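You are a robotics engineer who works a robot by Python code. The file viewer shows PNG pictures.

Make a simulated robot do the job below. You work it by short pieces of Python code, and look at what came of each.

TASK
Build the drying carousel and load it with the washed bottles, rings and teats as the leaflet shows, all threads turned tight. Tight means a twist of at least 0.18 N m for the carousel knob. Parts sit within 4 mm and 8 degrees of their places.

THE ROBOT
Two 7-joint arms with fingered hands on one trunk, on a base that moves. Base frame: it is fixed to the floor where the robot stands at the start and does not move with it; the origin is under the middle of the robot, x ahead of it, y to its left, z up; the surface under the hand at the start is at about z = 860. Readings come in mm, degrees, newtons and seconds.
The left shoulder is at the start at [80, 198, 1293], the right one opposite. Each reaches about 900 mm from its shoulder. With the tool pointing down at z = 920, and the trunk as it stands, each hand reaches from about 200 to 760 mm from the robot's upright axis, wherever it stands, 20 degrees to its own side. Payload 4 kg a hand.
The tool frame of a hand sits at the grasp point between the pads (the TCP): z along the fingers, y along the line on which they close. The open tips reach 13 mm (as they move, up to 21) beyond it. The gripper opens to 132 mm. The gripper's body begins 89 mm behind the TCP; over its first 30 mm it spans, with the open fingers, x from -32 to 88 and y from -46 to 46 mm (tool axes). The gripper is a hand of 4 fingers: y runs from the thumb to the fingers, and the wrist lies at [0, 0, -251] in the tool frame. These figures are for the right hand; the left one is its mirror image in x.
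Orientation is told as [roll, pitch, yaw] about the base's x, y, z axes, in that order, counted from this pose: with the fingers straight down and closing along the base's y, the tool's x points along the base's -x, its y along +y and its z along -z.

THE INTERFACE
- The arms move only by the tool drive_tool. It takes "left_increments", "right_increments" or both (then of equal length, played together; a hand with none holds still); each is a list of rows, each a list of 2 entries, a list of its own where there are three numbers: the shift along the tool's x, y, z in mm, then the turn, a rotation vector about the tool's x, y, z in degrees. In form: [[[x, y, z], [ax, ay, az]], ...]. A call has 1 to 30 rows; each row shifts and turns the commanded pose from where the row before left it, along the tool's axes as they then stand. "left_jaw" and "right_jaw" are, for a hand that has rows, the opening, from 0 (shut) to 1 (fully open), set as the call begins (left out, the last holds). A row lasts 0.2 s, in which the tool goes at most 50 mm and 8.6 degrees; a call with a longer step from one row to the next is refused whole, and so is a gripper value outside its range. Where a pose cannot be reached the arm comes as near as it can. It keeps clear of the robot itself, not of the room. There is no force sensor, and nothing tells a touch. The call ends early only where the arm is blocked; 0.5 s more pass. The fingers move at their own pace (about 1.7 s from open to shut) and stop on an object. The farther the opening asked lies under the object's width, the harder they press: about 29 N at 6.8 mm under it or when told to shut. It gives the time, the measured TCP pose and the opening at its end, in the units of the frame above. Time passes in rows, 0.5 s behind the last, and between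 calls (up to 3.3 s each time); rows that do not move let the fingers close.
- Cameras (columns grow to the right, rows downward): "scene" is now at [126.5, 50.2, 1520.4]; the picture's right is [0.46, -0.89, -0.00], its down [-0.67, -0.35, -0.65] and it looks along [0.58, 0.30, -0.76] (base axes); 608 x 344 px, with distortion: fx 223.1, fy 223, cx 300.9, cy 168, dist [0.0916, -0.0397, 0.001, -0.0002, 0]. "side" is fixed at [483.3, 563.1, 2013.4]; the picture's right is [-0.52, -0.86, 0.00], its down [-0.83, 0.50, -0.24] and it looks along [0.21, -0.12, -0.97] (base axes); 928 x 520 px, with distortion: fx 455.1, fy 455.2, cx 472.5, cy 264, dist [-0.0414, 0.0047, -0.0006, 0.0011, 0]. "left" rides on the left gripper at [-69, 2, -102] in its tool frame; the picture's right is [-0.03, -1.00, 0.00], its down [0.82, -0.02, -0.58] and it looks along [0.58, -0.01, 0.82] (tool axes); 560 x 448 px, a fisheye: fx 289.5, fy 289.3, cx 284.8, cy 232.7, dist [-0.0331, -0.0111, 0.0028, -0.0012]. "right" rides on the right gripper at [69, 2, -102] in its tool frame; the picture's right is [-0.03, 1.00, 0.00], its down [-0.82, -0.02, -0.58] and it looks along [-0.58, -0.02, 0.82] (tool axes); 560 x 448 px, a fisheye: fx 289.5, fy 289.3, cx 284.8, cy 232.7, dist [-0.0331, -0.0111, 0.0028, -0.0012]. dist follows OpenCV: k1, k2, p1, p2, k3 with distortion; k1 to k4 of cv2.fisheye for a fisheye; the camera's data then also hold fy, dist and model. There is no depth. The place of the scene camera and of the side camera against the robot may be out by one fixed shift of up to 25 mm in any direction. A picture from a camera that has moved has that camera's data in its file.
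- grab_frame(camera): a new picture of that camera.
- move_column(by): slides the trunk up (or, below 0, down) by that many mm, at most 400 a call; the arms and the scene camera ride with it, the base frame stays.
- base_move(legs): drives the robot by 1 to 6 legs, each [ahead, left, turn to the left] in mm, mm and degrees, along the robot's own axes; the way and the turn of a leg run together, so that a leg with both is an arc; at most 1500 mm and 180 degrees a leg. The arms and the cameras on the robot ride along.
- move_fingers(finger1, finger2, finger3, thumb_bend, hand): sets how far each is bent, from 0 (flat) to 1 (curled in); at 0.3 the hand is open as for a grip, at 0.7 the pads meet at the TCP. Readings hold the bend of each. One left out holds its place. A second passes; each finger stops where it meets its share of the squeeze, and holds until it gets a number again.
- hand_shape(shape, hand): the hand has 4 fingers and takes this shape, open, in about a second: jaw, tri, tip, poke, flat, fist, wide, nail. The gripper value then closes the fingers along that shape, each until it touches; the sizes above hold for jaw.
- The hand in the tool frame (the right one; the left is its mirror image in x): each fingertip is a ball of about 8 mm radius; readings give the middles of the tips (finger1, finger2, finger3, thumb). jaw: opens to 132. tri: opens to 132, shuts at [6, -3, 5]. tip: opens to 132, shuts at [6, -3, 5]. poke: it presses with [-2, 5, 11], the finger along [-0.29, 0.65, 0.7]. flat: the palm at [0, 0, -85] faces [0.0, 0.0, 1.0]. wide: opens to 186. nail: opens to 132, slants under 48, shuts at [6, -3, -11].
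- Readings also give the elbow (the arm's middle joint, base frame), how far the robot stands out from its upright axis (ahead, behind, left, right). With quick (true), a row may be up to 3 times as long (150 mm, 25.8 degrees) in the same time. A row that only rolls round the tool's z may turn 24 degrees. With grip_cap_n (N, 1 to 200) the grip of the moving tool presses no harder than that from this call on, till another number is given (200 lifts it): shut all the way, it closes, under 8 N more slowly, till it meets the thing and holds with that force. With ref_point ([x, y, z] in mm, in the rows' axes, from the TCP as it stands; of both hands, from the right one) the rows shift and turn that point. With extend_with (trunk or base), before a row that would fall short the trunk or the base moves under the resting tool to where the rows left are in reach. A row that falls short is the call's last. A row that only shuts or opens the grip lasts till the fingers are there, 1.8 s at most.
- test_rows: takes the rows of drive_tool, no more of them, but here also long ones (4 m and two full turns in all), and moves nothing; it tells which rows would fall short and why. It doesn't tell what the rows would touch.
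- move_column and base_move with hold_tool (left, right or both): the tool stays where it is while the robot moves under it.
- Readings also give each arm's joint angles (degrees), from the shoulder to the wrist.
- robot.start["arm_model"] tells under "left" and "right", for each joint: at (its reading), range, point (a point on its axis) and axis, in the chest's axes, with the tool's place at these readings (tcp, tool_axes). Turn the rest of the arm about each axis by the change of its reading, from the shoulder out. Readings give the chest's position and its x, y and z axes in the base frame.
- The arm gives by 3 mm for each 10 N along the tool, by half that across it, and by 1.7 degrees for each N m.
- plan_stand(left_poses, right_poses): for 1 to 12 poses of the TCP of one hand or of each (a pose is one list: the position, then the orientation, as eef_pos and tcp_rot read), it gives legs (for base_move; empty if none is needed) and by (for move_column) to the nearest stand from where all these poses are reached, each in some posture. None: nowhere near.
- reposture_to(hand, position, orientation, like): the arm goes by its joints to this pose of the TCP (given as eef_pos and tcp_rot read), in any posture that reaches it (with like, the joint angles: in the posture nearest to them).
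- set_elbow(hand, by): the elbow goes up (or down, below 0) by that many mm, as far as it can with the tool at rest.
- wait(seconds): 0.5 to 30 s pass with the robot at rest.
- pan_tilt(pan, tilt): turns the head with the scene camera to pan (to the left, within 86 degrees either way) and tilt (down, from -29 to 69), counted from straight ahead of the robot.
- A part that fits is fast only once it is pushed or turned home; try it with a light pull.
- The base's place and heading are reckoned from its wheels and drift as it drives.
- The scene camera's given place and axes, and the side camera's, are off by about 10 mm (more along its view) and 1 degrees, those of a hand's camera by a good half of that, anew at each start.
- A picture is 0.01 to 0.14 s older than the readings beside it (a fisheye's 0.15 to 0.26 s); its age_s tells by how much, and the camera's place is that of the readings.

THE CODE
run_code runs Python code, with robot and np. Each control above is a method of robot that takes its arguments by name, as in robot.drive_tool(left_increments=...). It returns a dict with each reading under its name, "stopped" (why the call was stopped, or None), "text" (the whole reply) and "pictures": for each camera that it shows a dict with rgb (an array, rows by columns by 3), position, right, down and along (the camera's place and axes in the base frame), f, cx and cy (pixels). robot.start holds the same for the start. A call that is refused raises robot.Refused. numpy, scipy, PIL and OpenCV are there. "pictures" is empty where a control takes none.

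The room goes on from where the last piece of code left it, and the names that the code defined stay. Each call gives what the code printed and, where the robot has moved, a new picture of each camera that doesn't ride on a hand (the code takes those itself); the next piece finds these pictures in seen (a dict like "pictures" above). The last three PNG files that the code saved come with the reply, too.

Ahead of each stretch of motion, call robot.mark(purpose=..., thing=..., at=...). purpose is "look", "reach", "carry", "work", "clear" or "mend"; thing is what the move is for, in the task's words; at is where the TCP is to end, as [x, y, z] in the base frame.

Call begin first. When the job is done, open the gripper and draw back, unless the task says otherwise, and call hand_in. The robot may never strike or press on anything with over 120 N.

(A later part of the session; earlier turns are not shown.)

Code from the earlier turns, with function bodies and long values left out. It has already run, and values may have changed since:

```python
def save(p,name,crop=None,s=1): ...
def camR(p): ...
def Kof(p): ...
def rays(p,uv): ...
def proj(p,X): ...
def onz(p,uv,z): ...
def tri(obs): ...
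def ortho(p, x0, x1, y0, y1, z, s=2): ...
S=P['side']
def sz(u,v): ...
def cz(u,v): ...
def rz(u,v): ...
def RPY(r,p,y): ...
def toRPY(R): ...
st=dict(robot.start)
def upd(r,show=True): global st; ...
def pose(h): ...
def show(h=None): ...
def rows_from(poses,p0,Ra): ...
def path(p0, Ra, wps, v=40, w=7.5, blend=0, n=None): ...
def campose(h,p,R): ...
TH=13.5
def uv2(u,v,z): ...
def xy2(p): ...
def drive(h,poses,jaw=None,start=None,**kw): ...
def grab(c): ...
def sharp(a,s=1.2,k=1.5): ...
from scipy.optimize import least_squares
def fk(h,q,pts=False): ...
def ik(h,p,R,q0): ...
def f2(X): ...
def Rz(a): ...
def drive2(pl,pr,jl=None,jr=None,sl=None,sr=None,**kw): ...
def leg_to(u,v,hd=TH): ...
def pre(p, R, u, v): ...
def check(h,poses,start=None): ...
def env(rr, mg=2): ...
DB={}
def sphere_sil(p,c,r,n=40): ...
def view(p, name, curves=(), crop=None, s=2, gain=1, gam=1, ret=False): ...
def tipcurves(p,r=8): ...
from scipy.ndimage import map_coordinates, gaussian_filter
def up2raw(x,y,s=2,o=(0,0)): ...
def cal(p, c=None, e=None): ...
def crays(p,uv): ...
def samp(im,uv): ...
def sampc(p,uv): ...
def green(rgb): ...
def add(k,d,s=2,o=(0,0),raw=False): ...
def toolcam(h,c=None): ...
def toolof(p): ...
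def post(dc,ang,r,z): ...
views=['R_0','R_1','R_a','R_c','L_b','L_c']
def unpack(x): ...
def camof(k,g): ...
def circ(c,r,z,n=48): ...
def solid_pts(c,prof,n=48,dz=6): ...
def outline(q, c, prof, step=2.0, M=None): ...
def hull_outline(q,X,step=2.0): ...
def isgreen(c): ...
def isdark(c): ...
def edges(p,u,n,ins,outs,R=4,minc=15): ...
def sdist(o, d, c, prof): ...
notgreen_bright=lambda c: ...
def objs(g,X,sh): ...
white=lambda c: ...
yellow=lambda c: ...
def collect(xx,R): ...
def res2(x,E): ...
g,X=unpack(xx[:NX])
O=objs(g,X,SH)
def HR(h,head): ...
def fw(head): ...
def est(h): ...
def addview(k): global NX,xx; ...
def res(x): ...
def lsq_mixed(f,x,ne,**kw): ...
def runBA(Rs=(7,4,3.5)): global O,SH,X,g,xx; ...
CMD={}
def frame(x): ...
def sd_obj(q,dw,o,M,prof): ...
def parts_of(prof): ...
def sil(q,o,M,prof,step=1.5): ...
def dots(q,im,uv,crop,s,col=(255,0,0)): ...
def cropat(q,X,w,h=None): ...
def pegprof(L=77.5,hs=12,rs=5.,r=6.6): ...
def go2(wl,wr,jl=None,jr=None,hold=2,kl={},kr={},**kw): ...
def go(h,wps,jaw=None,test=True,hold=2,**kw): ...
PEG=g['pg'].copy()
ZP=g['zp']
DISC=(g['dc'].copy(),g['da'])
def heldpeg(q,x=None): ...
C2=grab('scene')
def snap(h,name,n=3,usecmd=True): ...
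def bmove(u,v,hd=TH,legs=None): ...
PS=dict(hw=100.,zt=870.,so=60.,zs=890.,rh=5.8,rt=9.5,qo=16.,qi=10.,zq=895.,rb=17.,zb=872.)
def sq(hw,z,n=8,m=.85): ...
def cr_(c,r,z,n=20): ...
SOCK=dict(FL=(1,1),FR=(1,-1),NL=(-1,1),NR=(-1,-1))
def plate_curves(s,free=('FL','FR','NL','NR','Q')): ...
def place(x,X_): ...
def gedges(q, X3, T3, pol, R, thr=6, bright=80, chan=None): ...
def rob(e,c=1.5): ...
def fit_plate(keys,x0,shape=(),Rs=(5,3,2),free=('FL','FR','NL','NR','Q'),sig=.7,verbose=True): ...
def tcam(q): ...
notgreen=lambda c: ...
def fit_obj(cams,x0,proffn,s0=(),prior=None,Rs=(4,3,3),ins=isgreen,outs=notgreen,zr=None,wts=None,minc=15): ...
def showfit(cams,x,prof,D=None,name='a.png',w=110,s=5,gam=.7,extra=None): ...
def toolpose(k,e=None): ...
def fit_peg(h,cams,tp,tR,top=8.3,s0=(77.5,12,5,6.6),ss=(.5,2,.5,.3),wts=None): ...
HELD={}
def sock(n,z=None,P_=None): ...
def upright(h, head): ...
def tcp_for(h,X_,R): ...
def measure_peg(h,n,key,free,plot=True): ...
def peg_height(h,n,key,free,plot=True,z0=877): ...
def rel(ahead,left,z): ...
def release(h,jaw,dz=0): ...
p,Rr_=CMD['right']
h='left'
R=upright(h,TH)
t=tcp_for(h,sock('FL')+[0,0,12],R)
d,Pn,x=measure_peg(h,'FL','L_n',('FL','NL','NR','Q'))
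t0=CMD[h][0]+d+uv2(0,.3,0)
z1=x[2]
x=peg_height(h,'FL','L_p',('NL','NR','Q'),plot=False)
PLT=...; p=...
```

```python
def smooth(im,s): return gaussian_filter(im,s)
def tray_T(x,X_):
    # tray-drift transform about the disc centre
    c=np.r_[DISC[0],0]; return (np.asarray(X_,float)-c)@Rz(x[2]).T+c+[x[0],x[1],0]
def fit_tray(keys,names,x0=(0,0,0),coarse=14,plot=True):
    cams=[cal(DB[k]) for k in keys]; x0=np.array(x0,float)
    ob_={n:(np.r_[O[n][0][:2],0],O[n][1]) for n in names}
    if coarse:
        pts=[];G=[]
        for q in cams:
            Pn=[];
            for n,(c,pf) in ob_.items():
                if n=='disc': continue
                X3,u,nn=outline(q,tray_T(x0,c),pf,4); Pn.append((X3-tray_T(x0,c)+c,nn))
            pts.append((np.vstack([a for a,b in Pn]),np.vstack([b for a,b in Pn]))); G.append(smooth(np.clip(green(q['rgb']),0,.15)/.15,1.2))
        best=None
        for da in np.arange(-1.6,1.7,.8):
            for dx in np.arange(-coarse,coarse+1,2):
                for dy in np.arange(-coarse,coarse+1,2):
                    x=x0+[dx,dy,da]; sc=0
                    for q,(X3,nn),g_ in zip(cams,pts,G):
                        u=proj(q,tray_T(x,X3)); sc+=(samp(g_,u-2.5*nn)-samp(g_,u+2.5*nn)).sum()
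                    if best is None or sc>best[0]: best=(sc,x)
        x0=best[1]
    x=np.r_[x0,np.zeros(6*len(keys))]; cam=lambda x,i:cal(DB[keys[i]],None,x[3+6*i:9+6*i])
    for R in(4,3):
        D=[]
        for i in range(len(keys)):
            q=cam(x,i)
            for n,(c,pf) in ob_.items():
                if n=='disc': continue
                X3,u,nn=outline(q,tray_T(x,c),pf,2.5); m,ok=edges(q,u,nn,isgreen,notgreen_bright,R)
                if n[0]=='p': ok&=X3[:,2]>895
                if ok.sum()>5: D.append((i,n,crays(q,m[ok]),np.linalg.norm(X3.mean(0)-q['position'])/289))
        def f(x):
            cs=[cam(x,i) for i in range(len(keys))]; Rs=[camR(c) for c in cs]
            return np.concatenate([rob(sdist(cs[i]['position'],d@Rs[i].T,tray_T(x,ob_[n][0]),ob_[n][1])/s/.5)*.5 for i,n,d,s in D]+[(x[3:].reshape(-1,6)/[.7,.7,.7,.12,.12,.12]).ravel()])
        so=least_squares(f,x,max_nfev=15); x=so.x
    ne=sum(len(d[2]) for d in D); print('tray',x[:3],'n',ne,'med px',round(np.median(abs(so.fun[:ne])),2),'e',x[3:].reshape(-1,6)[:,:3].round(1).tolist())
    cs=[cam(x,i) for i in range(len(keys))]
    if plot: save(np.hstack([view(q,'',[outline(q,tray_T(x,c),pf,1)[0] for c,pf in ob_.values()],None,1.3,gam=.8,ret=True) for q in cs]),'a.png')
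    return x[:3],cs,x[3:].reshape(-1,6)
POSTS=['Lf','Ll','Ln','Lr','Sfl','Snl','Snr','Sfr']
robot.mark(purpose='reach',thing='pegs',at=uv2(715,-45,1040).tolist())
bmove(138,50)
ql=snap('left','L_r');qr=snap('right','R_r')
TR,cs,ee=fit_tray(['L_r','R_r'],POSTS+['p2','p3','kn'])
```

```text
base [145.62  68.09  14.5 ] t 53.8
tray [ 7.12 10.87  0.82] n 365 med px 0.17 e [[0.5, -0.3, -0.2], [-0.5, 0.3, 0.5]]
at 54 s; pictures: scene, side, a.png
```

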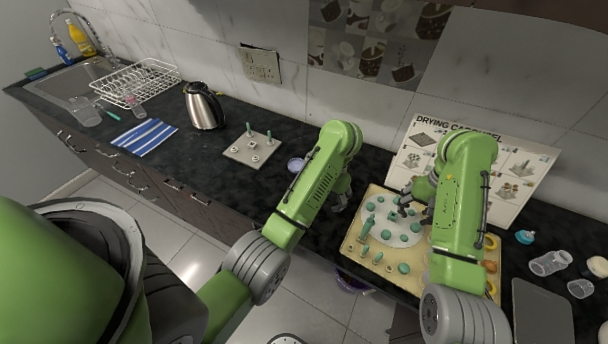

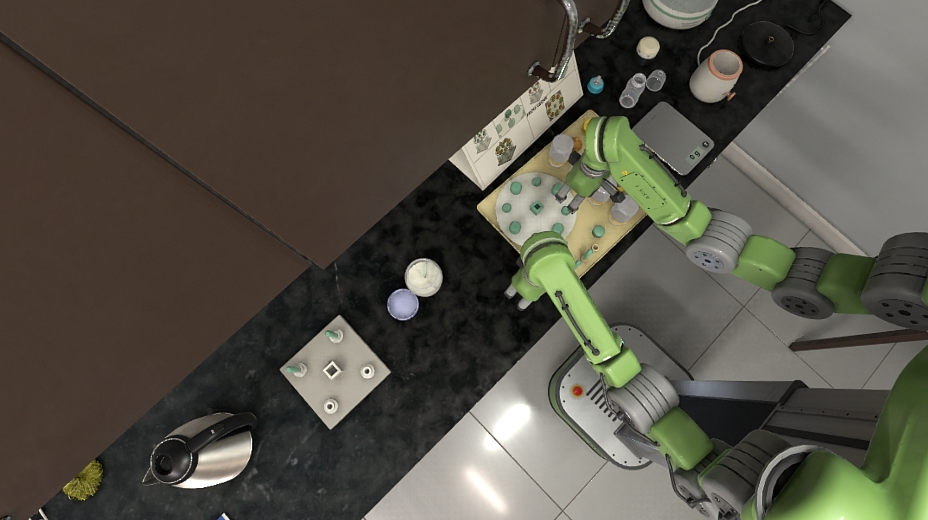

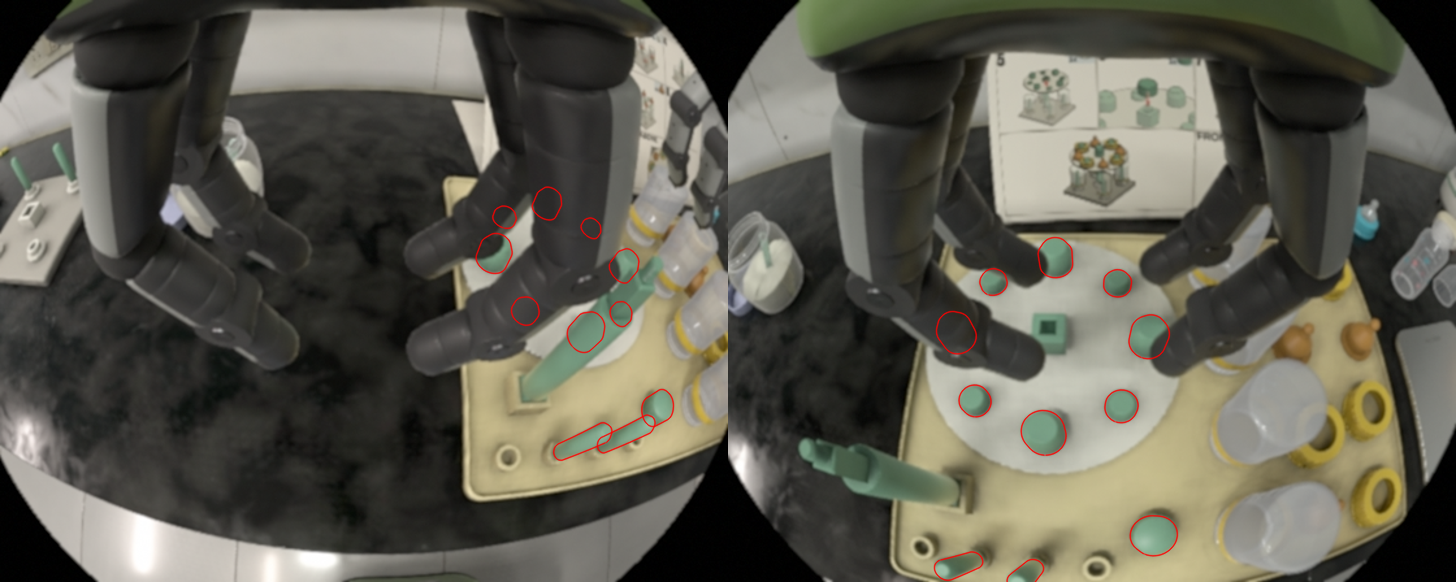

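```python
DR=[np.eye(3),np.zeros(3),0.]
def set_drift_tray(x): 
    DR[0]=Rz(x[2]); DR[1]=tray_T(x,np.zeros(3)); DR[2]=x[2]
PLT0=np.array([665.0,855.2,13.03])
def set_drift_plate(P_):
    a=P_[2]-PLT0[2]; DR[0]=Rz(a); DR[1]=np.r_[P_[:2],0]-DR[0]@np.r_[PLT0[:2],0]; DR[2]=a
def W(u,v,z): return DR[0]@uv2(u,v,z)+DR[1]
def unW(p): return xy2(DR[0].T@(np.asarray(p,float)-DR[1]))
def HD(a=0): return TH+DR[2]+a
def plate_guess(): return np.r_[(DR[0]@np.r_[PLT0[:2],0]+DR[1])[:2],PLT0[2]+DR[2]]
def tray_guess():
    c=np.r_[DISC[0],0]; return np.r_[(DR[0]@c+DR[1]-c)[:2],DR[2]]
def bmove(u,v,a=0):
    t=xy2(W(u,v,0)); upd(robot.base_move(legs=[leg_to(t[0],t[1],HD(a))])); CMD.clear()
    b=st['robot x, y, heading']; print('base',unW([b[0],b[1],0])[:2],round(b[2]-HD(),1),'t',st['time'])
set_drift_tray(TR)
for i,h in enumerate(('left','right')): CMD[h]=toolpose(['L_r','R_r'][i],ee[i])
pg=[tray_T(TR,np.r_[p,ZP]) for p in PEG]
R=HR('right',HD(35)); t=pg[2]-[0,0,8]-18*fw(HD(35))
robot.mark(purpose='reach',thing='peg',at=t.tolist())
go2([(W(585,200,1005),HR('left',HD()))],[(W(625,-25,1000),HR('right',HD(20))),(t+[0,0,30],R),(t,R)],kl=dict(v=14),kr=dict(v=22,w=6,blend=.7))
show()
q=snap('right','R_s'); x,cs,ee=fit_tray(['R_s'],POSTS+['p2','p3','kn'],TR,coarse=0,plot=False)
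tp,tR=toolpose('R_s',ee[0]); print('peg in tool',tR.T@(tray_T(x,np.r_[PEG[2],ZP])-tp))
view(cs[0],'a.png',[outline(cs[0],tray_T(x,np.r_[O[n][0][:2],0]),O[n][1],1)[0] for n in ['p2','p3']],(150,110,410,310),3,gam=.7)
```

```text
left [528.5, 336.1, 1005.0] [-0.3, -0.1, -165.5] w 33.2 q [-10.3, -25.8, 78.6, 62.6, 113.7, 154.8, 34.4] el [236.3, 315.9, 1162.4]
right [579.4, 150.1, 931.9] [0.0, 0.1, 49.1] w 32.4 q [-20.1, -8.3, 42.9, 78.4, 119.2, 148.7, 14.6] el [334.0, -14.4, 1099.1]
t 57.1 base [125.8, 100.1, 14.5] chest [127.4, 97.3, 1382.6]
tray [6.45 9.89 0.95] n 249 med px 0.16 e [[0.0, -0.0, -0.0]]
peg in tool [-16.98   0.23  -8.3 ]
at 57 s; pictures: scene, side, a.png
```

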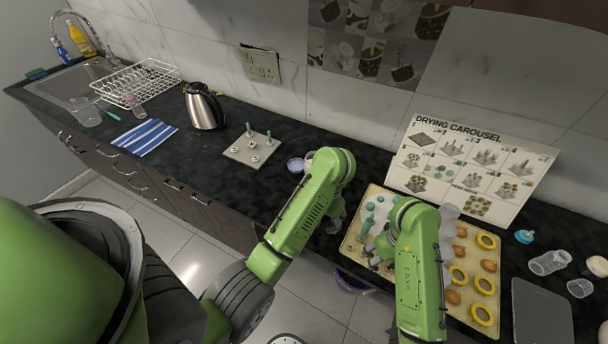

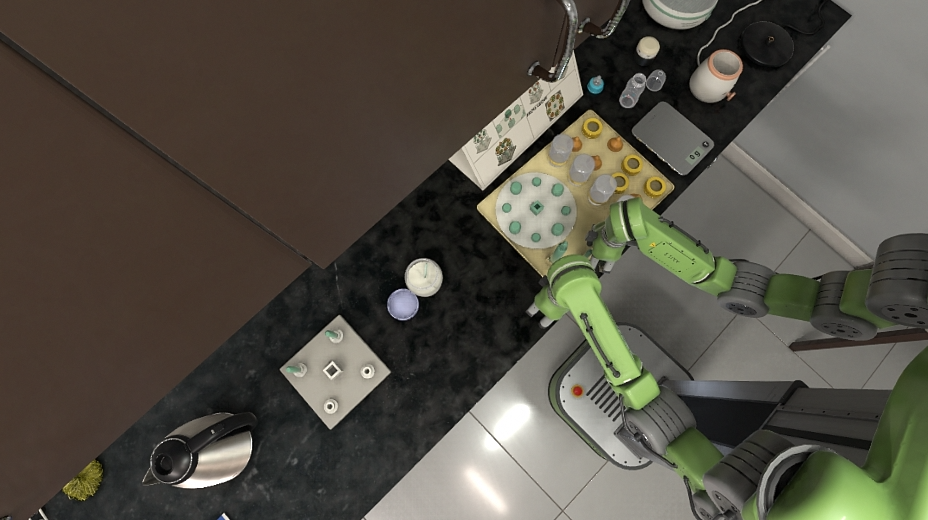

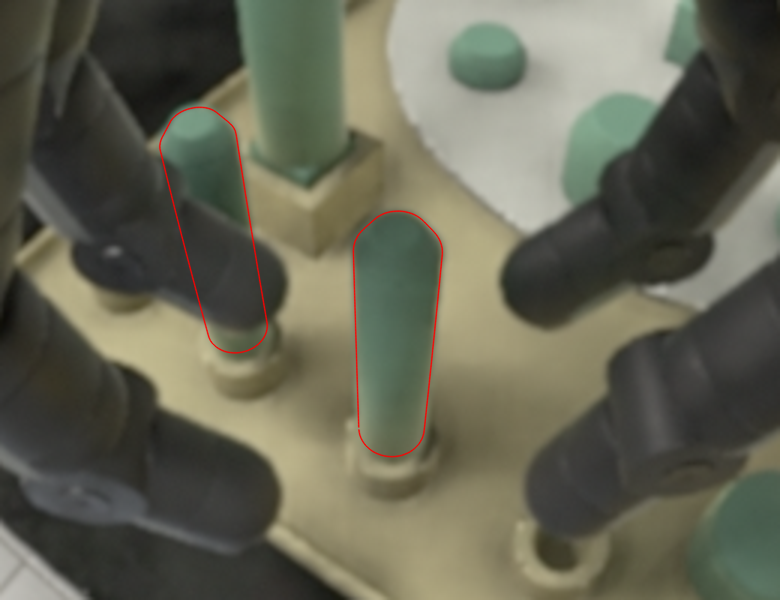

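```python
def go2(wl,wr,jl=None,jr=None,hold=2,kl={},kr={},dl=0,dr=0,**kw):
    sl=CMD.get('left') or est('left'); sr=CMD.get('right') or est('right')
    PL=[sl]*dl+path(*sl,wl,**kl); PR=[sr]*dr+path(*sr,wr,**kr)
    n=max(len(PL),len(PR))+hold; PL+=[PL[-1]]*(n-len(PL)); PR+=[PR[-1]]*(n-len(PR))
    t=robot.test_rows(left_increments=rows_from(PL,*sl)[:30],right_increments=rows_from(PR,*sr)[:30])['text']
    if 'fall short' in t: print(t); raise RuntimeError('out of reach')
    r=drive2(PL,PR,jl,jr,sl,sr,**kw)
    CMD['left']=(np.array(wl[-1][0],float),wl[-1][1]);CMD['right']=(np.array(wr[-1][0],float),wr[-1][1])
    if r.get('stopped'): CMD.clear(); raise RuntimeError('stopped')
upd(robot.move_fingers(finger2=0.72,finger3=0.72,hand='right')); print(st['right_fingertips'])
Rl=HR('left',HD()); tl=pg[1]-[0,0,8]-18*fw(HD())
robot.mark(purpose='reach',thing='peg',at=tl.tolist())
go2([(tl+[0,0,32]+uv2(-3,0,0),Rl),(tl,Rl)],[(t+[0,0,32],R),(W(622,-25,1020),HR('right',HD(20))),(W(720,-55,1040),HR('right',HD()))],kl=dict(v=22,blend=.5),kr=dict(v=25,blend=.6),dl=4)
show()
q=snap('left','L_t'); x,cs,ee=fit_tray(['L_t'],POSTS+['p2','kn'],TR,coarse=0,plot=False)
tp,tR=toolpose('L_t',ee[0]); print('peg in tool',tR.T@(tray_T(x,np.r_[PEG[1],ZP])-tp))
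qr=snap('right','R_t'); xr,D=fit_peg('right',[qr],*toolpose('R_t'),s0=(77.5,13,5,6.85),ss=(.3,.5,.2,.2))
a=view(cs[0],'a.png',[outline(cs[0],tray_T(x,np.r_[O[n][0][:2],0]),O[n][1],1)[0] for n in ['p2']],(150,110,410,310),2.5,gam=.7,ret=True)
save(np.hstack([a,showfit([qr],xr,pegprof(*xr[5:]),None,None,w=125,s=4)]),'a.png')
```

```text
[[18.6, 24.6, 5.8], [-18.2, 13.1, 5.5], [-17.7, -12.5, 5.4], [18.2, -24.4, 5.7]]
left [566.1, 198.2, 933.4] [-0.1, 0.1, -165.5] w 33.2 q [-29.5, -5.2, 47.7, 67.4, 124.8, 141.4, 64.5] el [274.0, 273.1, 1115.7]
right [721.6, 124.1, 1040.7] [0.0, 0.2, 14.4] w 34.1 q [-8.7, 19.1, 45.0, 53.5, 106.9, 162.6, 25.7] el [458.4, 8.9, 1181.3]
t 61.9 base [125.8, 100.1, 14.5] chest [128.4, 97.8, 1382.9]
left off command by [ 1.63 -2.69  1.17]
tray [8.45 9.14 0.86] n 217 med px 0.17 e [[0.0, 0.0, -1.6]]
peg in tool [17.9  -0.81 -8.48]
right tip in tool [-17.5   -0.18  70.31] tilt [-0.96 -0.92] shape [77.5  13.08  5.03  6.76] [98]
at 62 s; pictures: scene, side, a.png
```

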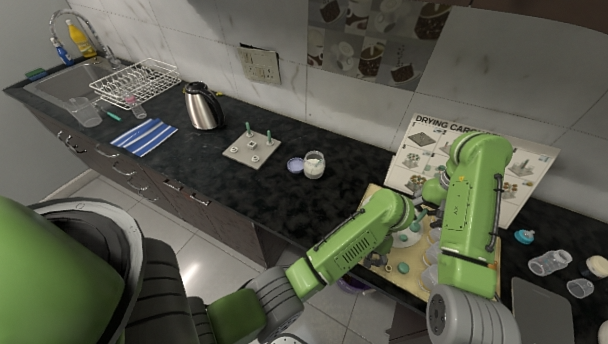

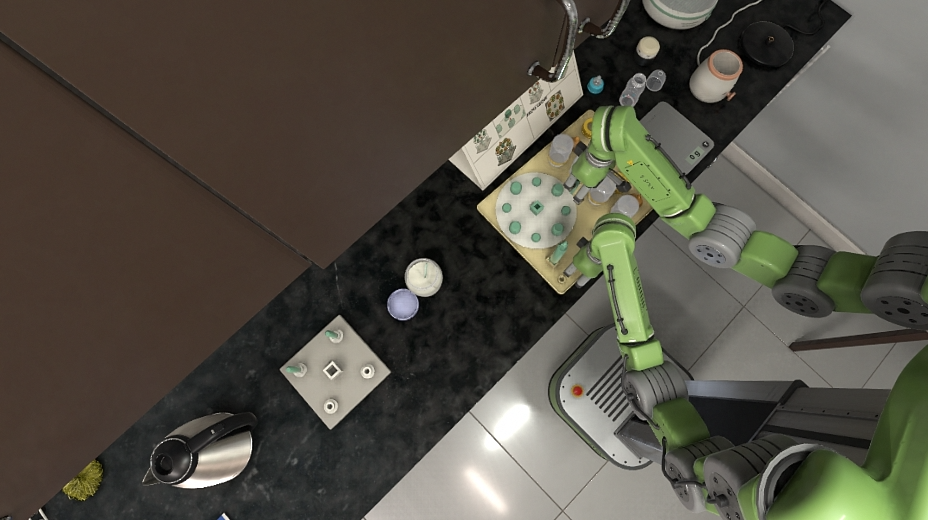

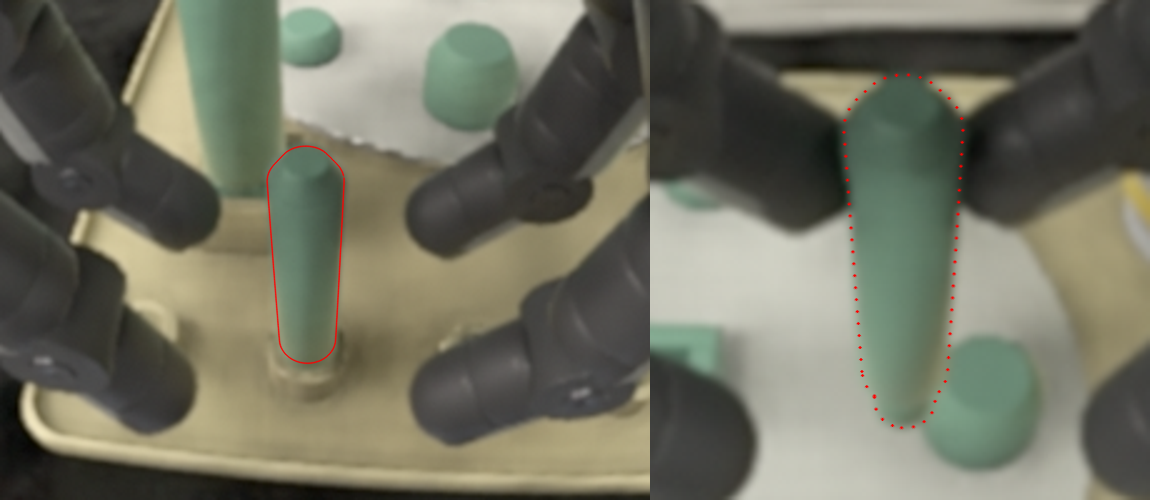

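```python
upd(robot.move_fingers(finger2=0.72,finger3=0.72,hand='left')); print(st['left_fingertips'])
robot.mark(purpose='carry',thing='pegs',at=W(720,770,1035).tolist())
go('left',[(tl+[0,0,35],Rl),(W(588,165,1005),Rl),(W(640,205,1035),Rl)],v=30,blend=.6,hold=0)
bmove(215,630)
def loc_plate(keys,free,coarse=True,plot=True):
    x0=plate_guess() if coarse else PLT
    if coarse:
        X3,T3=sq(PS['hw'],PS['zt'],24,.96); N3=np.cross(T3,[0,0,1]); best=None
        cams=[cal(DB[k]) for k in keys]; G=[smooth(np.clip((q['rgb'].mean(-1)-70)/40,0,1),1.) for q in cams]
        for da in np.arange(-2,2.1,1):
            for dx in np.arange(-24,25,3):
                for dy in np.arange(-24,25,3):
                    x=x0+[dx,dy,da]; sc=sum((samp(g_,proj(q,place(x,X3-3*N3)))-samp(g_,proj(q,place(x,X3+3*N3)))).sum() for q,g_ in zip(cams,G))
                    if best is None or sc>best[0]: best=(sc,x)
        x0=best[1]
    Pn,_,cams,ee=fit_plate(keys,x0,free=free)
    if plot: save(np.hstack([dots(q,view(q,'',(),(0,80,560,448),1.3,ret=True),proj(q,place(Pn,plate_curves(PS,free)[0])),(0,80),1.3) for q in cams]),'a.png')
    return Pn,cams,ee
ql=snap('left','L_u');qr=snap('right','R_u')
PLT,cams,ee=loc_plate(['L_u','R_u'],('NL','NR','Q')); set_drift_plate(PLT)
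for i,(h,k) in enumerate((('left','L_u'),('right','R_u'))):
    tp,tR=toolpose(k,ee[i]); CMD[h]=(tp,tR)
    x,D=fit_peg(h,[cams[i]],tp,tR,s0=(77.5,13,5,6.85),ss=(.3,.5,.2,.2)); o,M=frame(x); HELD[h]=(tR.T@(o-tp),tR.T@M[:,2])
```

```text
[[-17.8, 24.8, 4.8], [18.3, 13.3, 6.5], [17.6, -12.8, 5.7], [-17.5, -24.3, 5.4]]
base [214.01 618.39] 1.3 t 69.4
plate [670.09 861.97  13.6 ] {} n [84, 138] med px 0.15 e [[0.1, 0.4, -0.7], [-0.1, -0.4, -0.2]]
left tip in tool [17.79 -0.82 69.75] tilt [ 1.57 -0.15] shape [77.49 13.09  5.    6.93] [106]
right tip in tool [-17.17  -0.34  70.32] tilt [-1.14 -0.68] shape [77.5  13.02  4.97  6.99] [86]
at 69 s; pictures: scene, side, a.png
```

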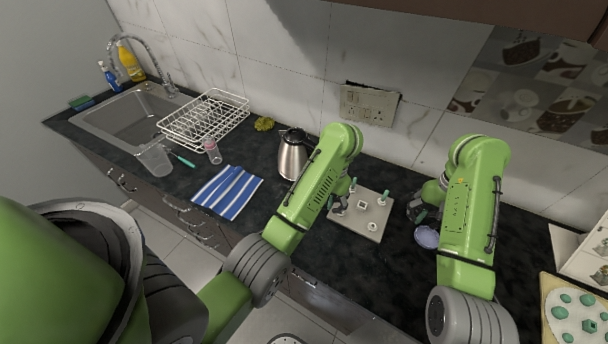

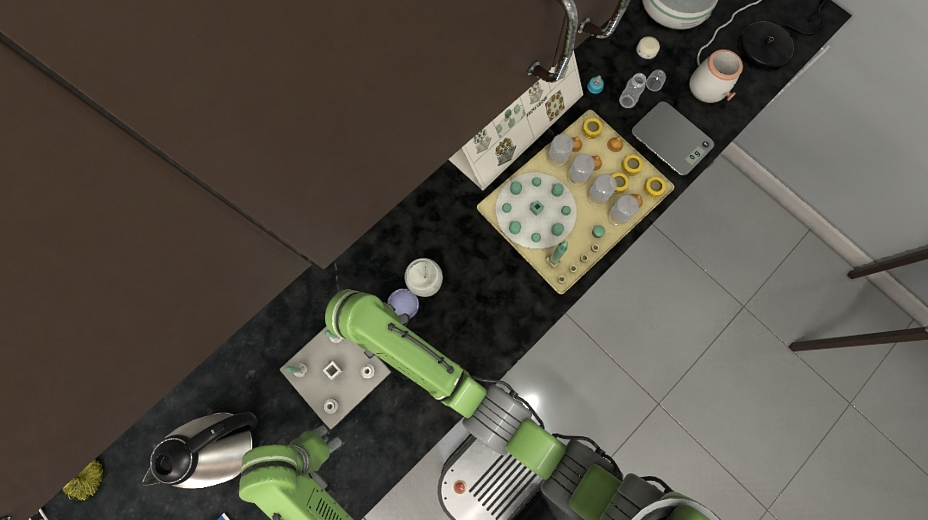

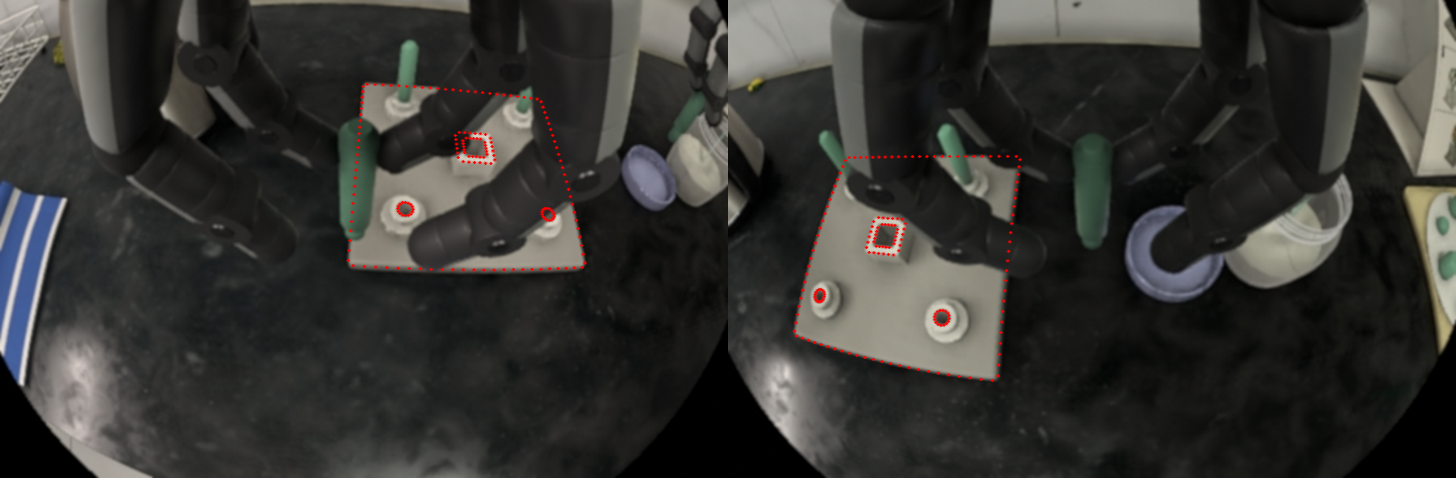

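```python
h='left'; R=upright(h,HD()); t=tcp_for(h,sock('NL')+[0,0,12],R)
robot.mark(purpose='carry',thing='peg',at=(t-[0,0,25]).tolist())
go(h,[(t+[0,0,18],R),(t,R)],v=22,blend=.8); show(h); print(t)
d,Pn,x=measure_peg(h,'NL','L_v',('NL','NR','Q'))
```

```text
left [581.8, 903.7, 972.4] [1.3, -0.4, -166.0] w 34.6 q [-10.2, 10.4, 45.6, 53.3, 127.0, 140.8, 44.7] el [277.1, 879.6, 1160.4]
t 71.2 base [64.4, 652.2, 15.6] chest [68.7, 653.6, 1388.2]
[580.85 902.74 971.78]
plate [669.79 863.02  13.59] {} n [116] med px 0.32 e [[0.0, 0.0, -1.5]]
left tip in tool [17.77 -1.15 69.88] tilt [0.46 0.11] shape [77.5  13.07  4.99  6.8 ] [127]
socket minus tip [ -0.44   0.34 -10.79]
at 71 s; pictures: scene, side, a.png
```

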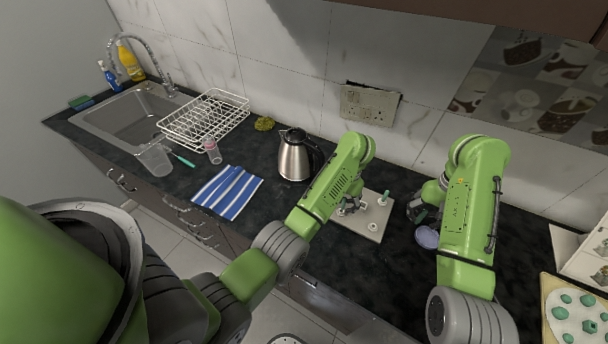

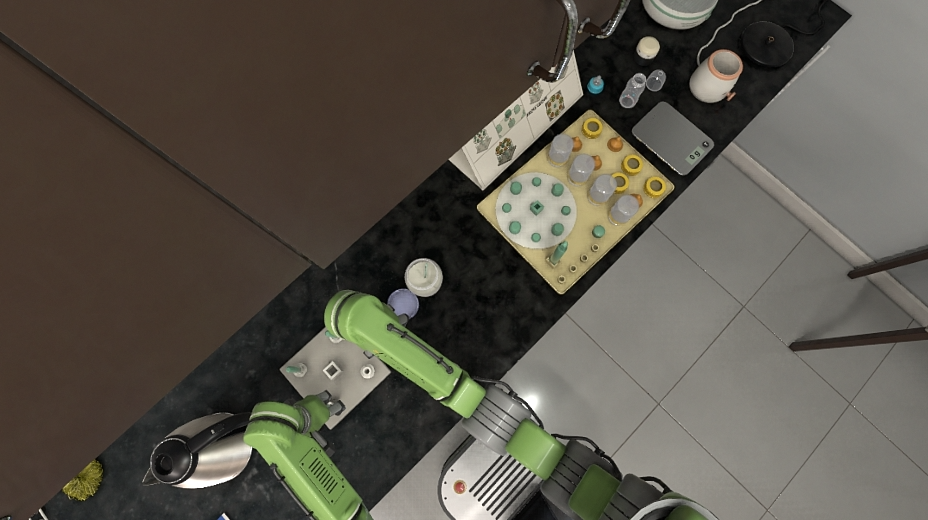

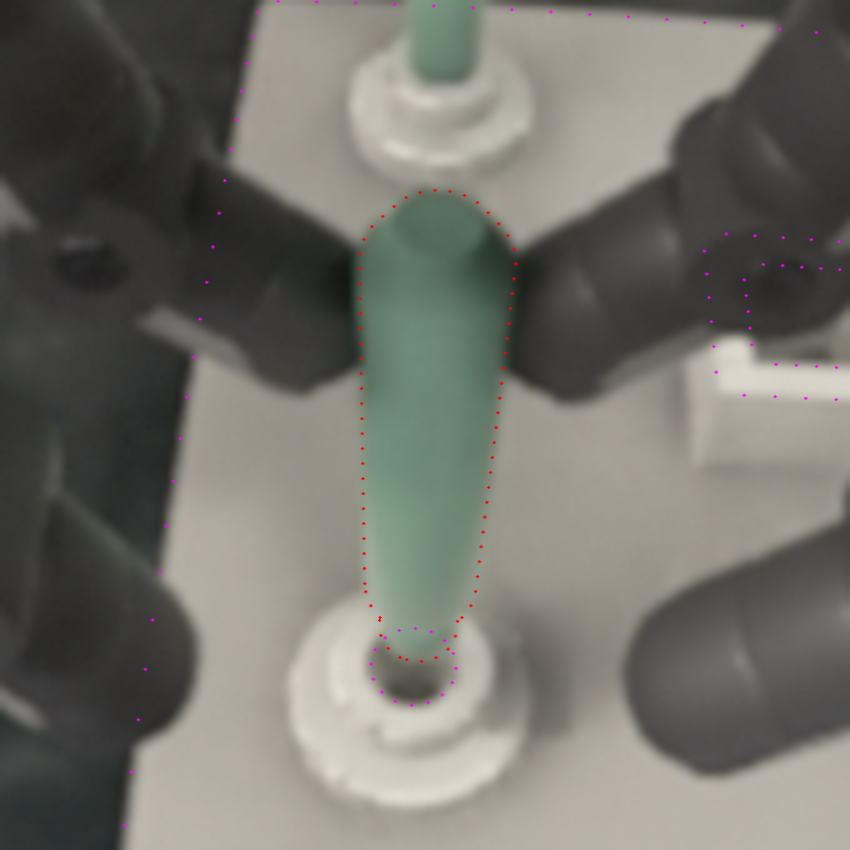

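```python
def seat_peg(h,n,d,R,free,tag):
    t0=CMD[h][0]+d
    robot.mark(purpose='work',thing='peg',at=(t0+[0,0,-14]).tolist())
    go(h,[(t0+[0,0,3],R),(t0+[0,0,-19.5],R)],v=4); print(CMD[h][0],st[h+'_eef_pos'])
    x1=peg_height(h,n,tag+'1',free,plot=False)
    if x1[2]>878.2: return False
    go(h,[(t0+[0,0,-10.5],R)],v=5,hold=1); print(CMD[h][0],st[h+'_eef_pos'])
    x2=peg_height(h,n,tag+'2',free,plot=False)
    return x2[2]<x1[2]+1
ok=seat_peg(h,'NL',d,R,('NR','Q'),'L_w'); print(ok)
if ok:
    robot.mark(purpose='clear',thing='peg',at=rel(510,170,1035).tolist())
    release('left',0.7)
    p,Rl=CMD['left']
    h='right'; R=upright(h,HD()); t=tcp_for(h,sock('NR')+[0,0,12],R)
    robot.mark(purpose='carry',thing='peg',at=(t-[0,0,25]).tolist())
    go2([(p+[0,0,35],Rl),(rel(510,190,1035),HR('left',HD()))],[(t+[0,0,22],R),(t,R)],kl=dict(v=28,blend=.7),kr=dict(v=22,blend=.8),dr=2); show(); print(t)
    d,Pn,x=measure_peg(h,'NR','R_x',('NR','Q'))
```

```text
[580.41 903.08 941.48] [581.2, 904.4, 945.9]
plate [670.06 864.22  13.78] {} n [91] med px 0.4 e [[0.0, 0.0, -1.4]]
foot z 876.5759891805155 tilt [ 0.14 -0.03] tool [581.4  904.95 944.76]
[580.41 903.08 950.48] [579.4, 904.3, 948.4]
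plate [668.51 863.78  13.69] {} n [92] med px 0.39 e [[0.0, 0.0, -1.8]]
foot z 876.3141043566993 tilt [-0.03 -0.03] tool [579.77 904.33 946.77]
True
left [504.6, 975.0, 1035.9] [0.4, 0.0, -166.1] w 93.0 q [-0.4, -10.3, 75.5, 51.9, 109.8, 160.1, 18.5] el [223.5, 899.4, 1181.6]
right [611.7, 788.0, 974.1] [1.0, 0.2, 13.8] w 34.1 q [-20.3, 25.1, 20.6, 67.3, 121.1, 148.0, 52.2] el [368.7, 611.7, 1139.6]
t 79.1 base [64.4, 652.2, 15.6] chest [69.1, 654.3, 1384.2]
[610.1  784.53 972.33]
right off command by [1.03 3.2  1.17]
plate [670.03 863.32  13.86] {} n [96] med px 0.29 e [[0.0, 0.0, -0.6]]
right tip in tool [-17.02  -0.22  70.54] tilt [ 0.09 -0.04] shape [77.54 13.04  4.98  6.62] [107]
socket minus tip [ -0.83  -2.01 -12.41]
at 79 s; pictures: scene, side, a.png
```

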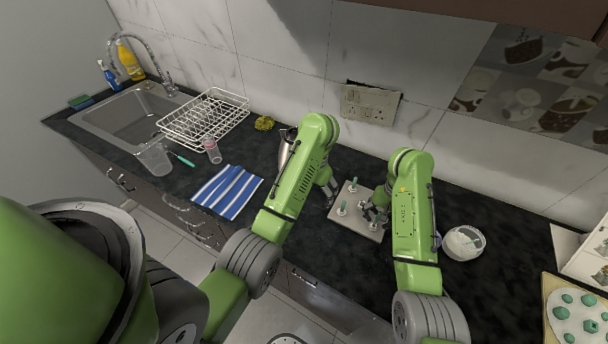

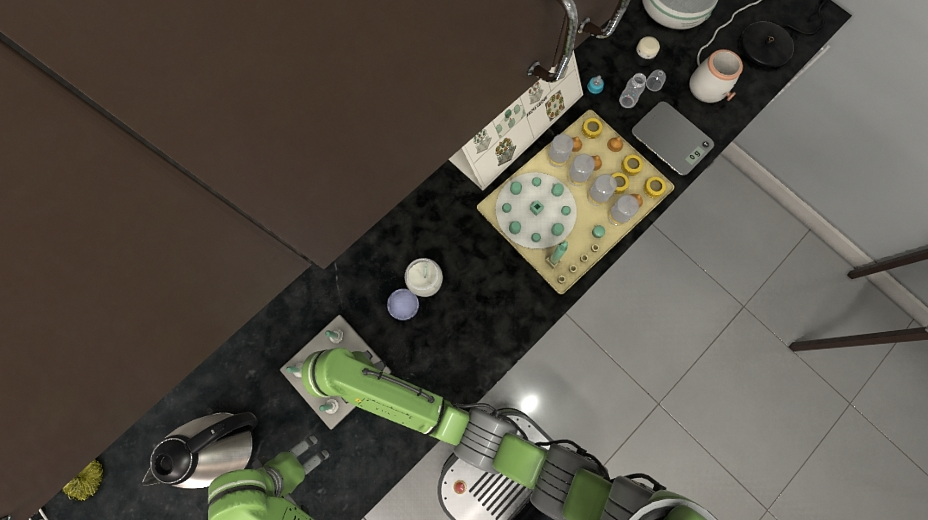

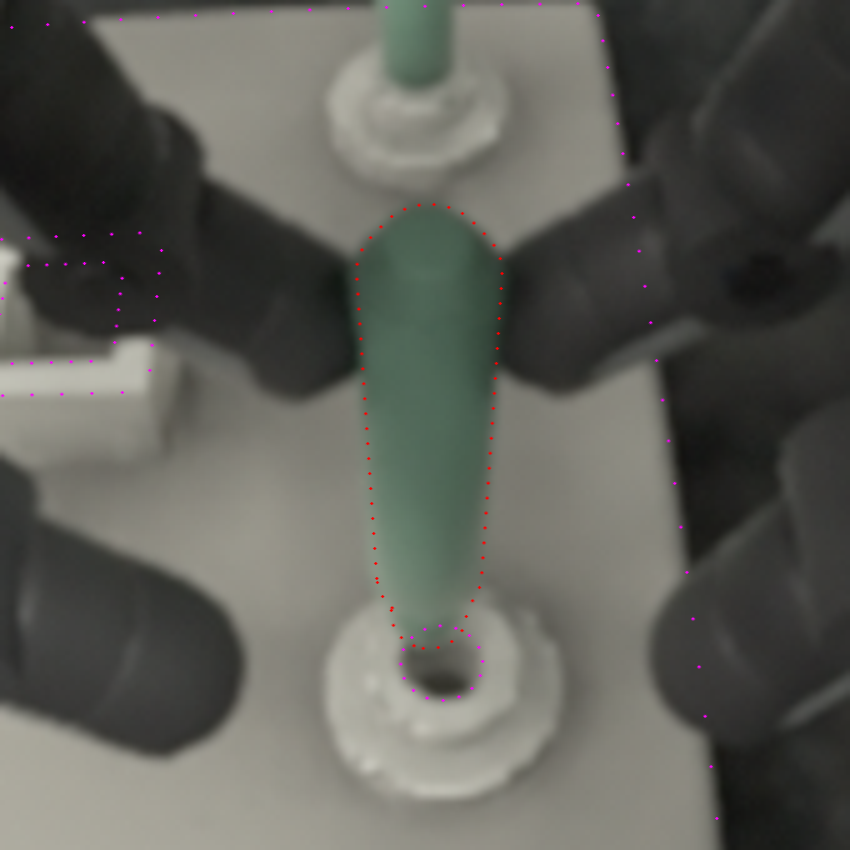

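```python
ok=seat_peg(h,'NR',d,R,('Q',),'R_y'); print(ok)
# bottle model from the earlier views (first tray frame)
qa=camof('R_a',g);q0=camof('R_0',g);qc=camof('L_c',g);qb=camof('L_b',g)
tops={'b1':[(qa,up2raw(583,665)),(q0,rz(543,266))],'b2':[(qa,up2raw(582,462)),(q0,rz(583,424))],'b3':[(qa,up2raw(580,320)),(q0,rz(611,555))],'b4':[(qa,up2raw(578,226)),(q0,rz(631,642))]}
for n,o in tops.items():
    x,e=tri(o); print(n,x,xy2(x),e)
save(np.hstack([view(qc,'',(),(450,80,560,300),4,ret=True),view(cal(DB['R_r']),'',(),(350,228,500,448),4,ret=True)]),'a.png')
```

```text
[609.27 782.52 940.42] [610.3, 785.7, 947.1]
plate [668.7  863.8   14.67] {} n [59] med px 0.19 e [[0.0, 0.0, -1.7]]
foot z 875.1040164651248 tilt [-0.73  0.09] tool [610.25 786.38 943.93]
[609.27 782.52 949.42] [610.9, 786.5, 948.0]
plate [668.97 864.45  14.44] {} n [61] med px 0.14 e [[0.0, 0.0, -1.9]]
foot z 875.5635535302719 tilt [-0.68  0.26] tool [610.41 786.59 946.29]
True
b1 [632.84  10.7  944.98] [ 617.85 -137.33  944.98] [array([-0.3, -0.3]), array([0.3, 0.2])]
b2 [693.55  24.7  971.6 ] [ 680.16 -137.89  971.6 ] [array([ 1.1, -1.8]), array([-0.6,  1.6])]
b3 [798.    40.77 938.85] [ 785.47 -146.64  938.85] [array([-0.6,  0.5]), array([ 0.4, -0.5])]
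b4 [894.47  57.8  928.92] [ 883.25 -152.61  928.92] [array([-0.6,  0.4]), array([ 0.4, -0.4])]
at 83 s; pictures: scene, side, a.png
```

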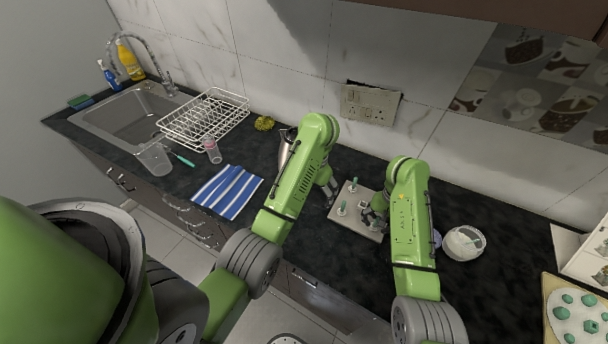

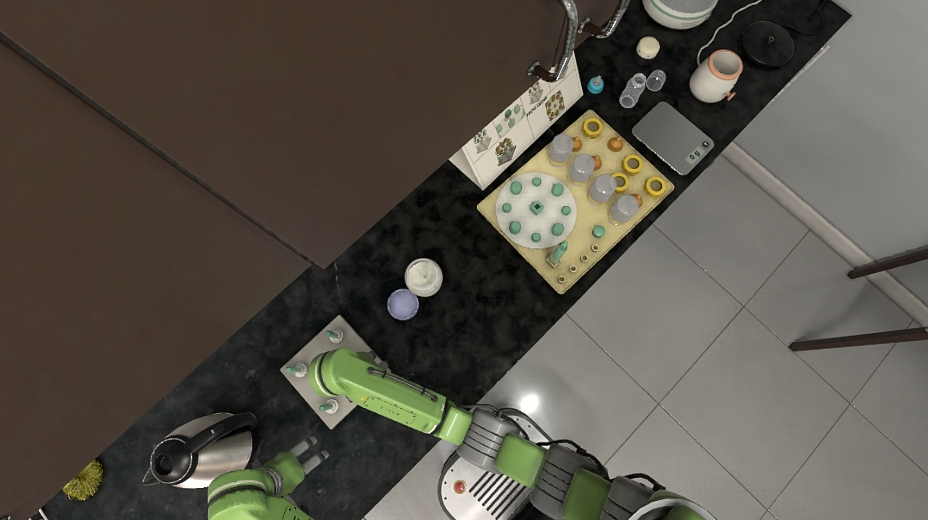

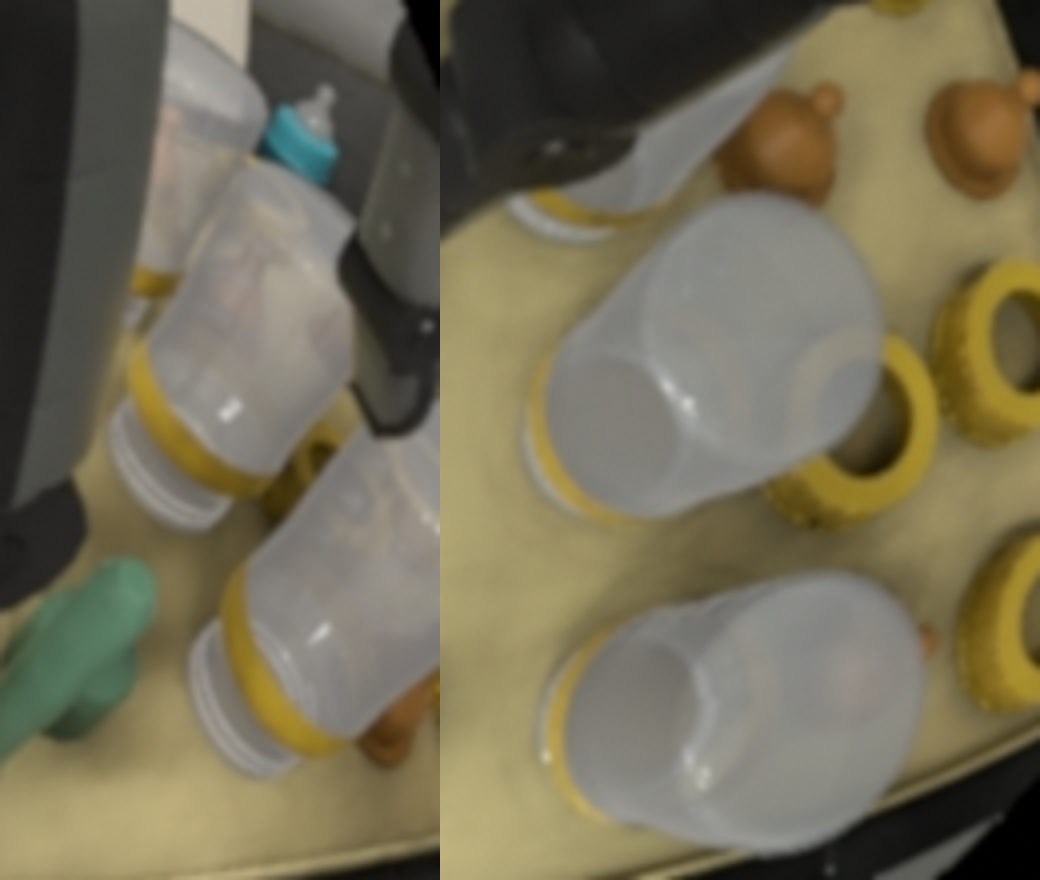

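```python
def back(q,x):
    # a later view expressed in the first tray frame
    q=dict(q); c=np.r_[DISC[0],0]; M=Rz(-x[2]); q['position']=M@(q['position']-c-[x[0],x[1],0])+c
    for a in('right','down','along'): q[a]=M@q[a]
    return q
TV={k:camof(k,g) for k in views}
x_,cs,_=fit_tray(['L_r','R_r'],POSTS+['p2','p3','kn'],TR,coarse=0,plot=False); TV['L_r']=back(cs[0],x_);TV['R_r']=back(cs[1],x_)
x_,cs,_=fit_tray(['R_t'],POSTS+['kn'],TR,coarse=0,plot=False); TV['R_t']=back(cs[0],x_)
grey=lambda c:(abs(c[...,0]-c[...,2])<0.10*c[...,0])&(c[...,0]>85)
ybright=lambda c:((c[...,0]-c[...,2])>0.22*c[...,0])&(c[...,0]>70)
def botprof(H=95,r=28,rn=21,hn=16,rt=26): return [(0,rn),(hn,rn),(hn+4,r-3),(hn+20,r),(H-3,r),(H,rt)]
BOT=np.array([uv2(*p,0)[:2] for p in((618,-137),(700,-140),(780,-145),(860,-149))])
def fit_many(cams,C0,proffn,s0,ss,ins,outs,z0=863,Rs=(7,5,4),zmin=-1,okfn=None):
    n=len(C0); x=np.r_[np.ravel(C0),s0].astype(float)
    for R in Rs:
        D=[]
        for i,q in enumerate(cams):
            for j in range(n):
                o=np.r_[x[2*j:2*j+2],z0]; X3,u,nn=sil(q,o,np.eye(3),proffn(*x[2*n:]),2.5); m,ok=edges(q,u,nn,ins,outs,R); ok&=X3[:,2]>z0+zmin
                if ok.sum()>3: D.append((i,j,rays(q,m[ok]),np.linalg.norm(o-q['position'])/289,m[ok]))
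        def f(x):
            pf=proffn(*x[2*n:])
            return np.concatenate([rob(sd_obj(cams[i],d,np.r_[x[2*j:2*j+2],z0],np.eye(3),pf)/s/(.5 if R<5 else 1.5))*.5 for i,j,d,s,m in D]+[(x[2*n:]-s0)/ss,(x[:2*n]-np.ravel(C0))/15])
        so=least_squares(f,x,max_nfev=15); x=so.x
    print('n',[sum(len(d[2]) for d in D if d[1]==j) for j in range(n)],'med',np.median(abs(so.fun)).round(2))
    return x[:2*n].reshape(n,2),x[2*n:],D
cams=[TV[k] for k in('R_0','R_a','R_c','L_b','L_c','R_r','R_t')]
BOT,BS,D=fit_many(cams,BOT,botprof,np.array([95,28,21,16,26.]),np.array([8,3,3,4,3]),grey,ybright,Rs=(9,7,5,4,4))
print(BOT,BS,f2(np.c_[BOT,np.zeros(4)]))
ims=[]
for k,cr in(('R_a',(220,90,380,390)),('R_r',(350,148,510,448)),('L_c',(420,40,560,340))):
    q=TV[k]; im=view(q,'',(),cr,2.8,ret=True)
    for b in BOT: dots(q,im,sil(q,np.r_[b,863],np.eye(3),botprof(*BS),4)[1],cr,2.8)
    ims.append(im)
save(np.hstack(ims),'a.png')
```

```text
tray [ 7.12 10.87  0.81] n 366 med px 0.17 e [[0.5, -0.3, -0.2], [-0.5, 0.3, 0.5]]
tray [6.54 9.06 0.95] n 194 med px 0.21 e [[0.0, 0.0, -0.6]]
n [412, 409, 179, 34] med 0.32
[[630.23  10.98]
 [705.89  24.87]
 [781.28  39.1 ]
 [857.11  52.76]] [96.67 27.7  18.89 17.14 25.41] [[ 615.38 -136.45    0.  ]
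 [ 692.19 -140.6     0.  ]
 [ 768.82 -144.36    0.  ]
 [ 845.75 -148.79    0.  ]]
at 83 s; pictures: a.png
```

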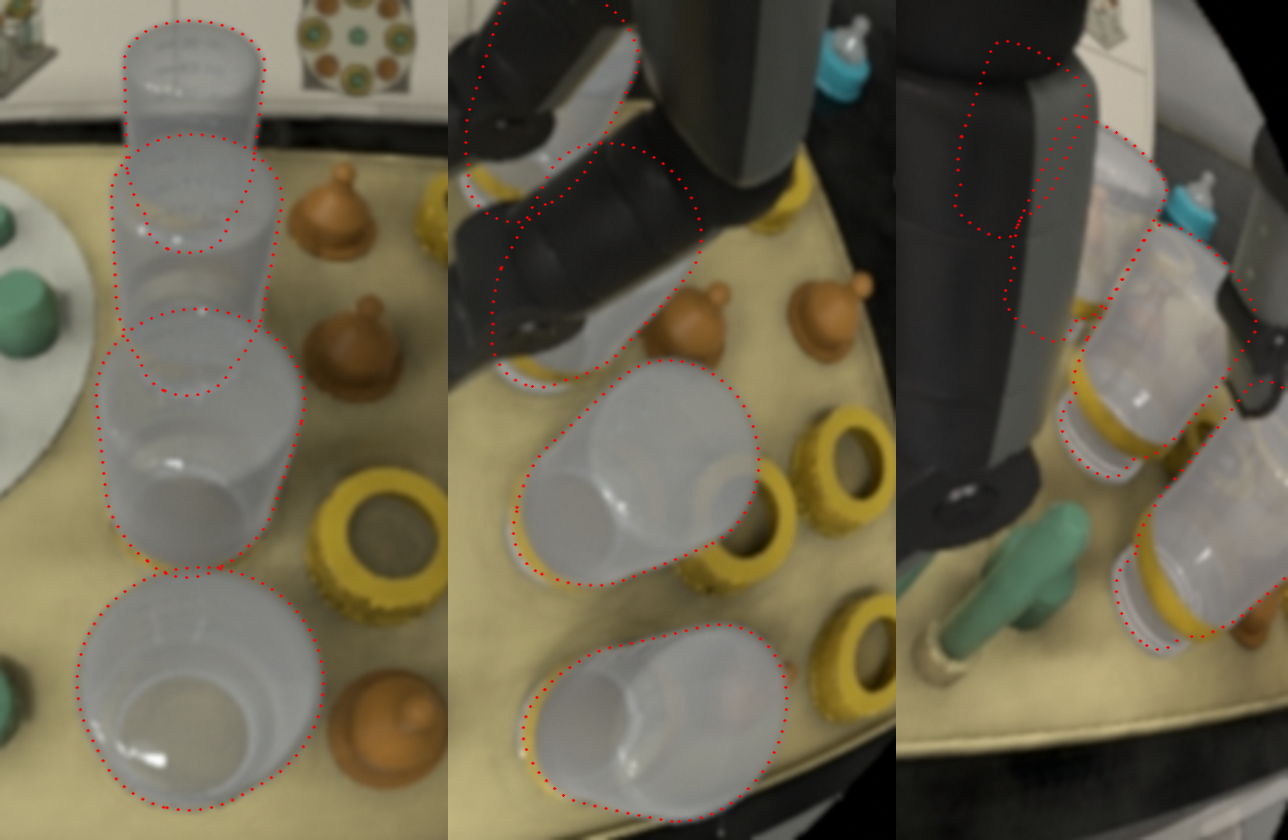

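```python
print('kettle',[xy2(tri([(S,np.array(a)),(C2,np.array(b)/5+[160,60])])[0]) for a,b in(((172,462),(165,125)),((240,418),(262,205)))])
robot.mark(purpose='clear',thing='peg',at=rel(545,-70,1062).tolist())
release('right',0.7)
p,Rr_=CMD['right']
go2([(rel(580,140,1065),HR('left',HD()))],[(p+[0,0,40],Rr_),(rel(545,-70,1062),HR('right',HD()))],kl=dict(v=18),kr=dict(v=30,blend=.7),hold=1)
ql=snap('left','L_z');qr=snap('right','R_z')
PLT,_,cams,ee=fit_plate(['L_z','R_z'],PLT,free=('Q',)); set_drift_plate(PLT)
ims=[]
for Q,cr in zip(cams,((230,150,500,420),(40,120,310,390))):
    im=view(Q,'',(),cr,2.2,ret=True)
    for n in SOCK: dots(Q,im,sil(Q,sock(n,876.5),np.eye(3),pegprof(77.5,13,5,6.8),3)[1],cr,2.2)
    ims.append(im)
save(np.hstack(ims),'b.png')
robot.mark(purpose='reach',thing='bottle',at=W(692,-140,940).tolist())
bmove(150,-70)
ql=snap('left','L_1');qr=snap('right','R_1b')
TR,cs,ee=fit_tray(['L_1','R_1b'],POSTS+['kn'],tray_guess()); set_drift_tray(TR)
for i,h in enumerate(('left','right')): CMD[h]=toolpose(['L_1','R_1b'][i],ee[i])
```

```text
kettle [array([ 893.35,  974.04, 1079.34]), array([ 864.8 ,  837.45, 1057.39])]
right off command by [-1.25  3.06  0.18]
plate [669.06 863.51  13.94] {} n [119, 110] med px 0.14 e [[-0.4, 0.4, -0.9], [0.4, -0.4, -0.3]]
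base [146.92 -65.49] 0.2 t 90.3
tray [11.74 15.21  1.62] n 468 med px 0.17 e [[0.0, -0.1, -0.5], [-0.0, 0.1, 0.1]]
at 90 s; pictures: scene, side, b.png, a.png
```

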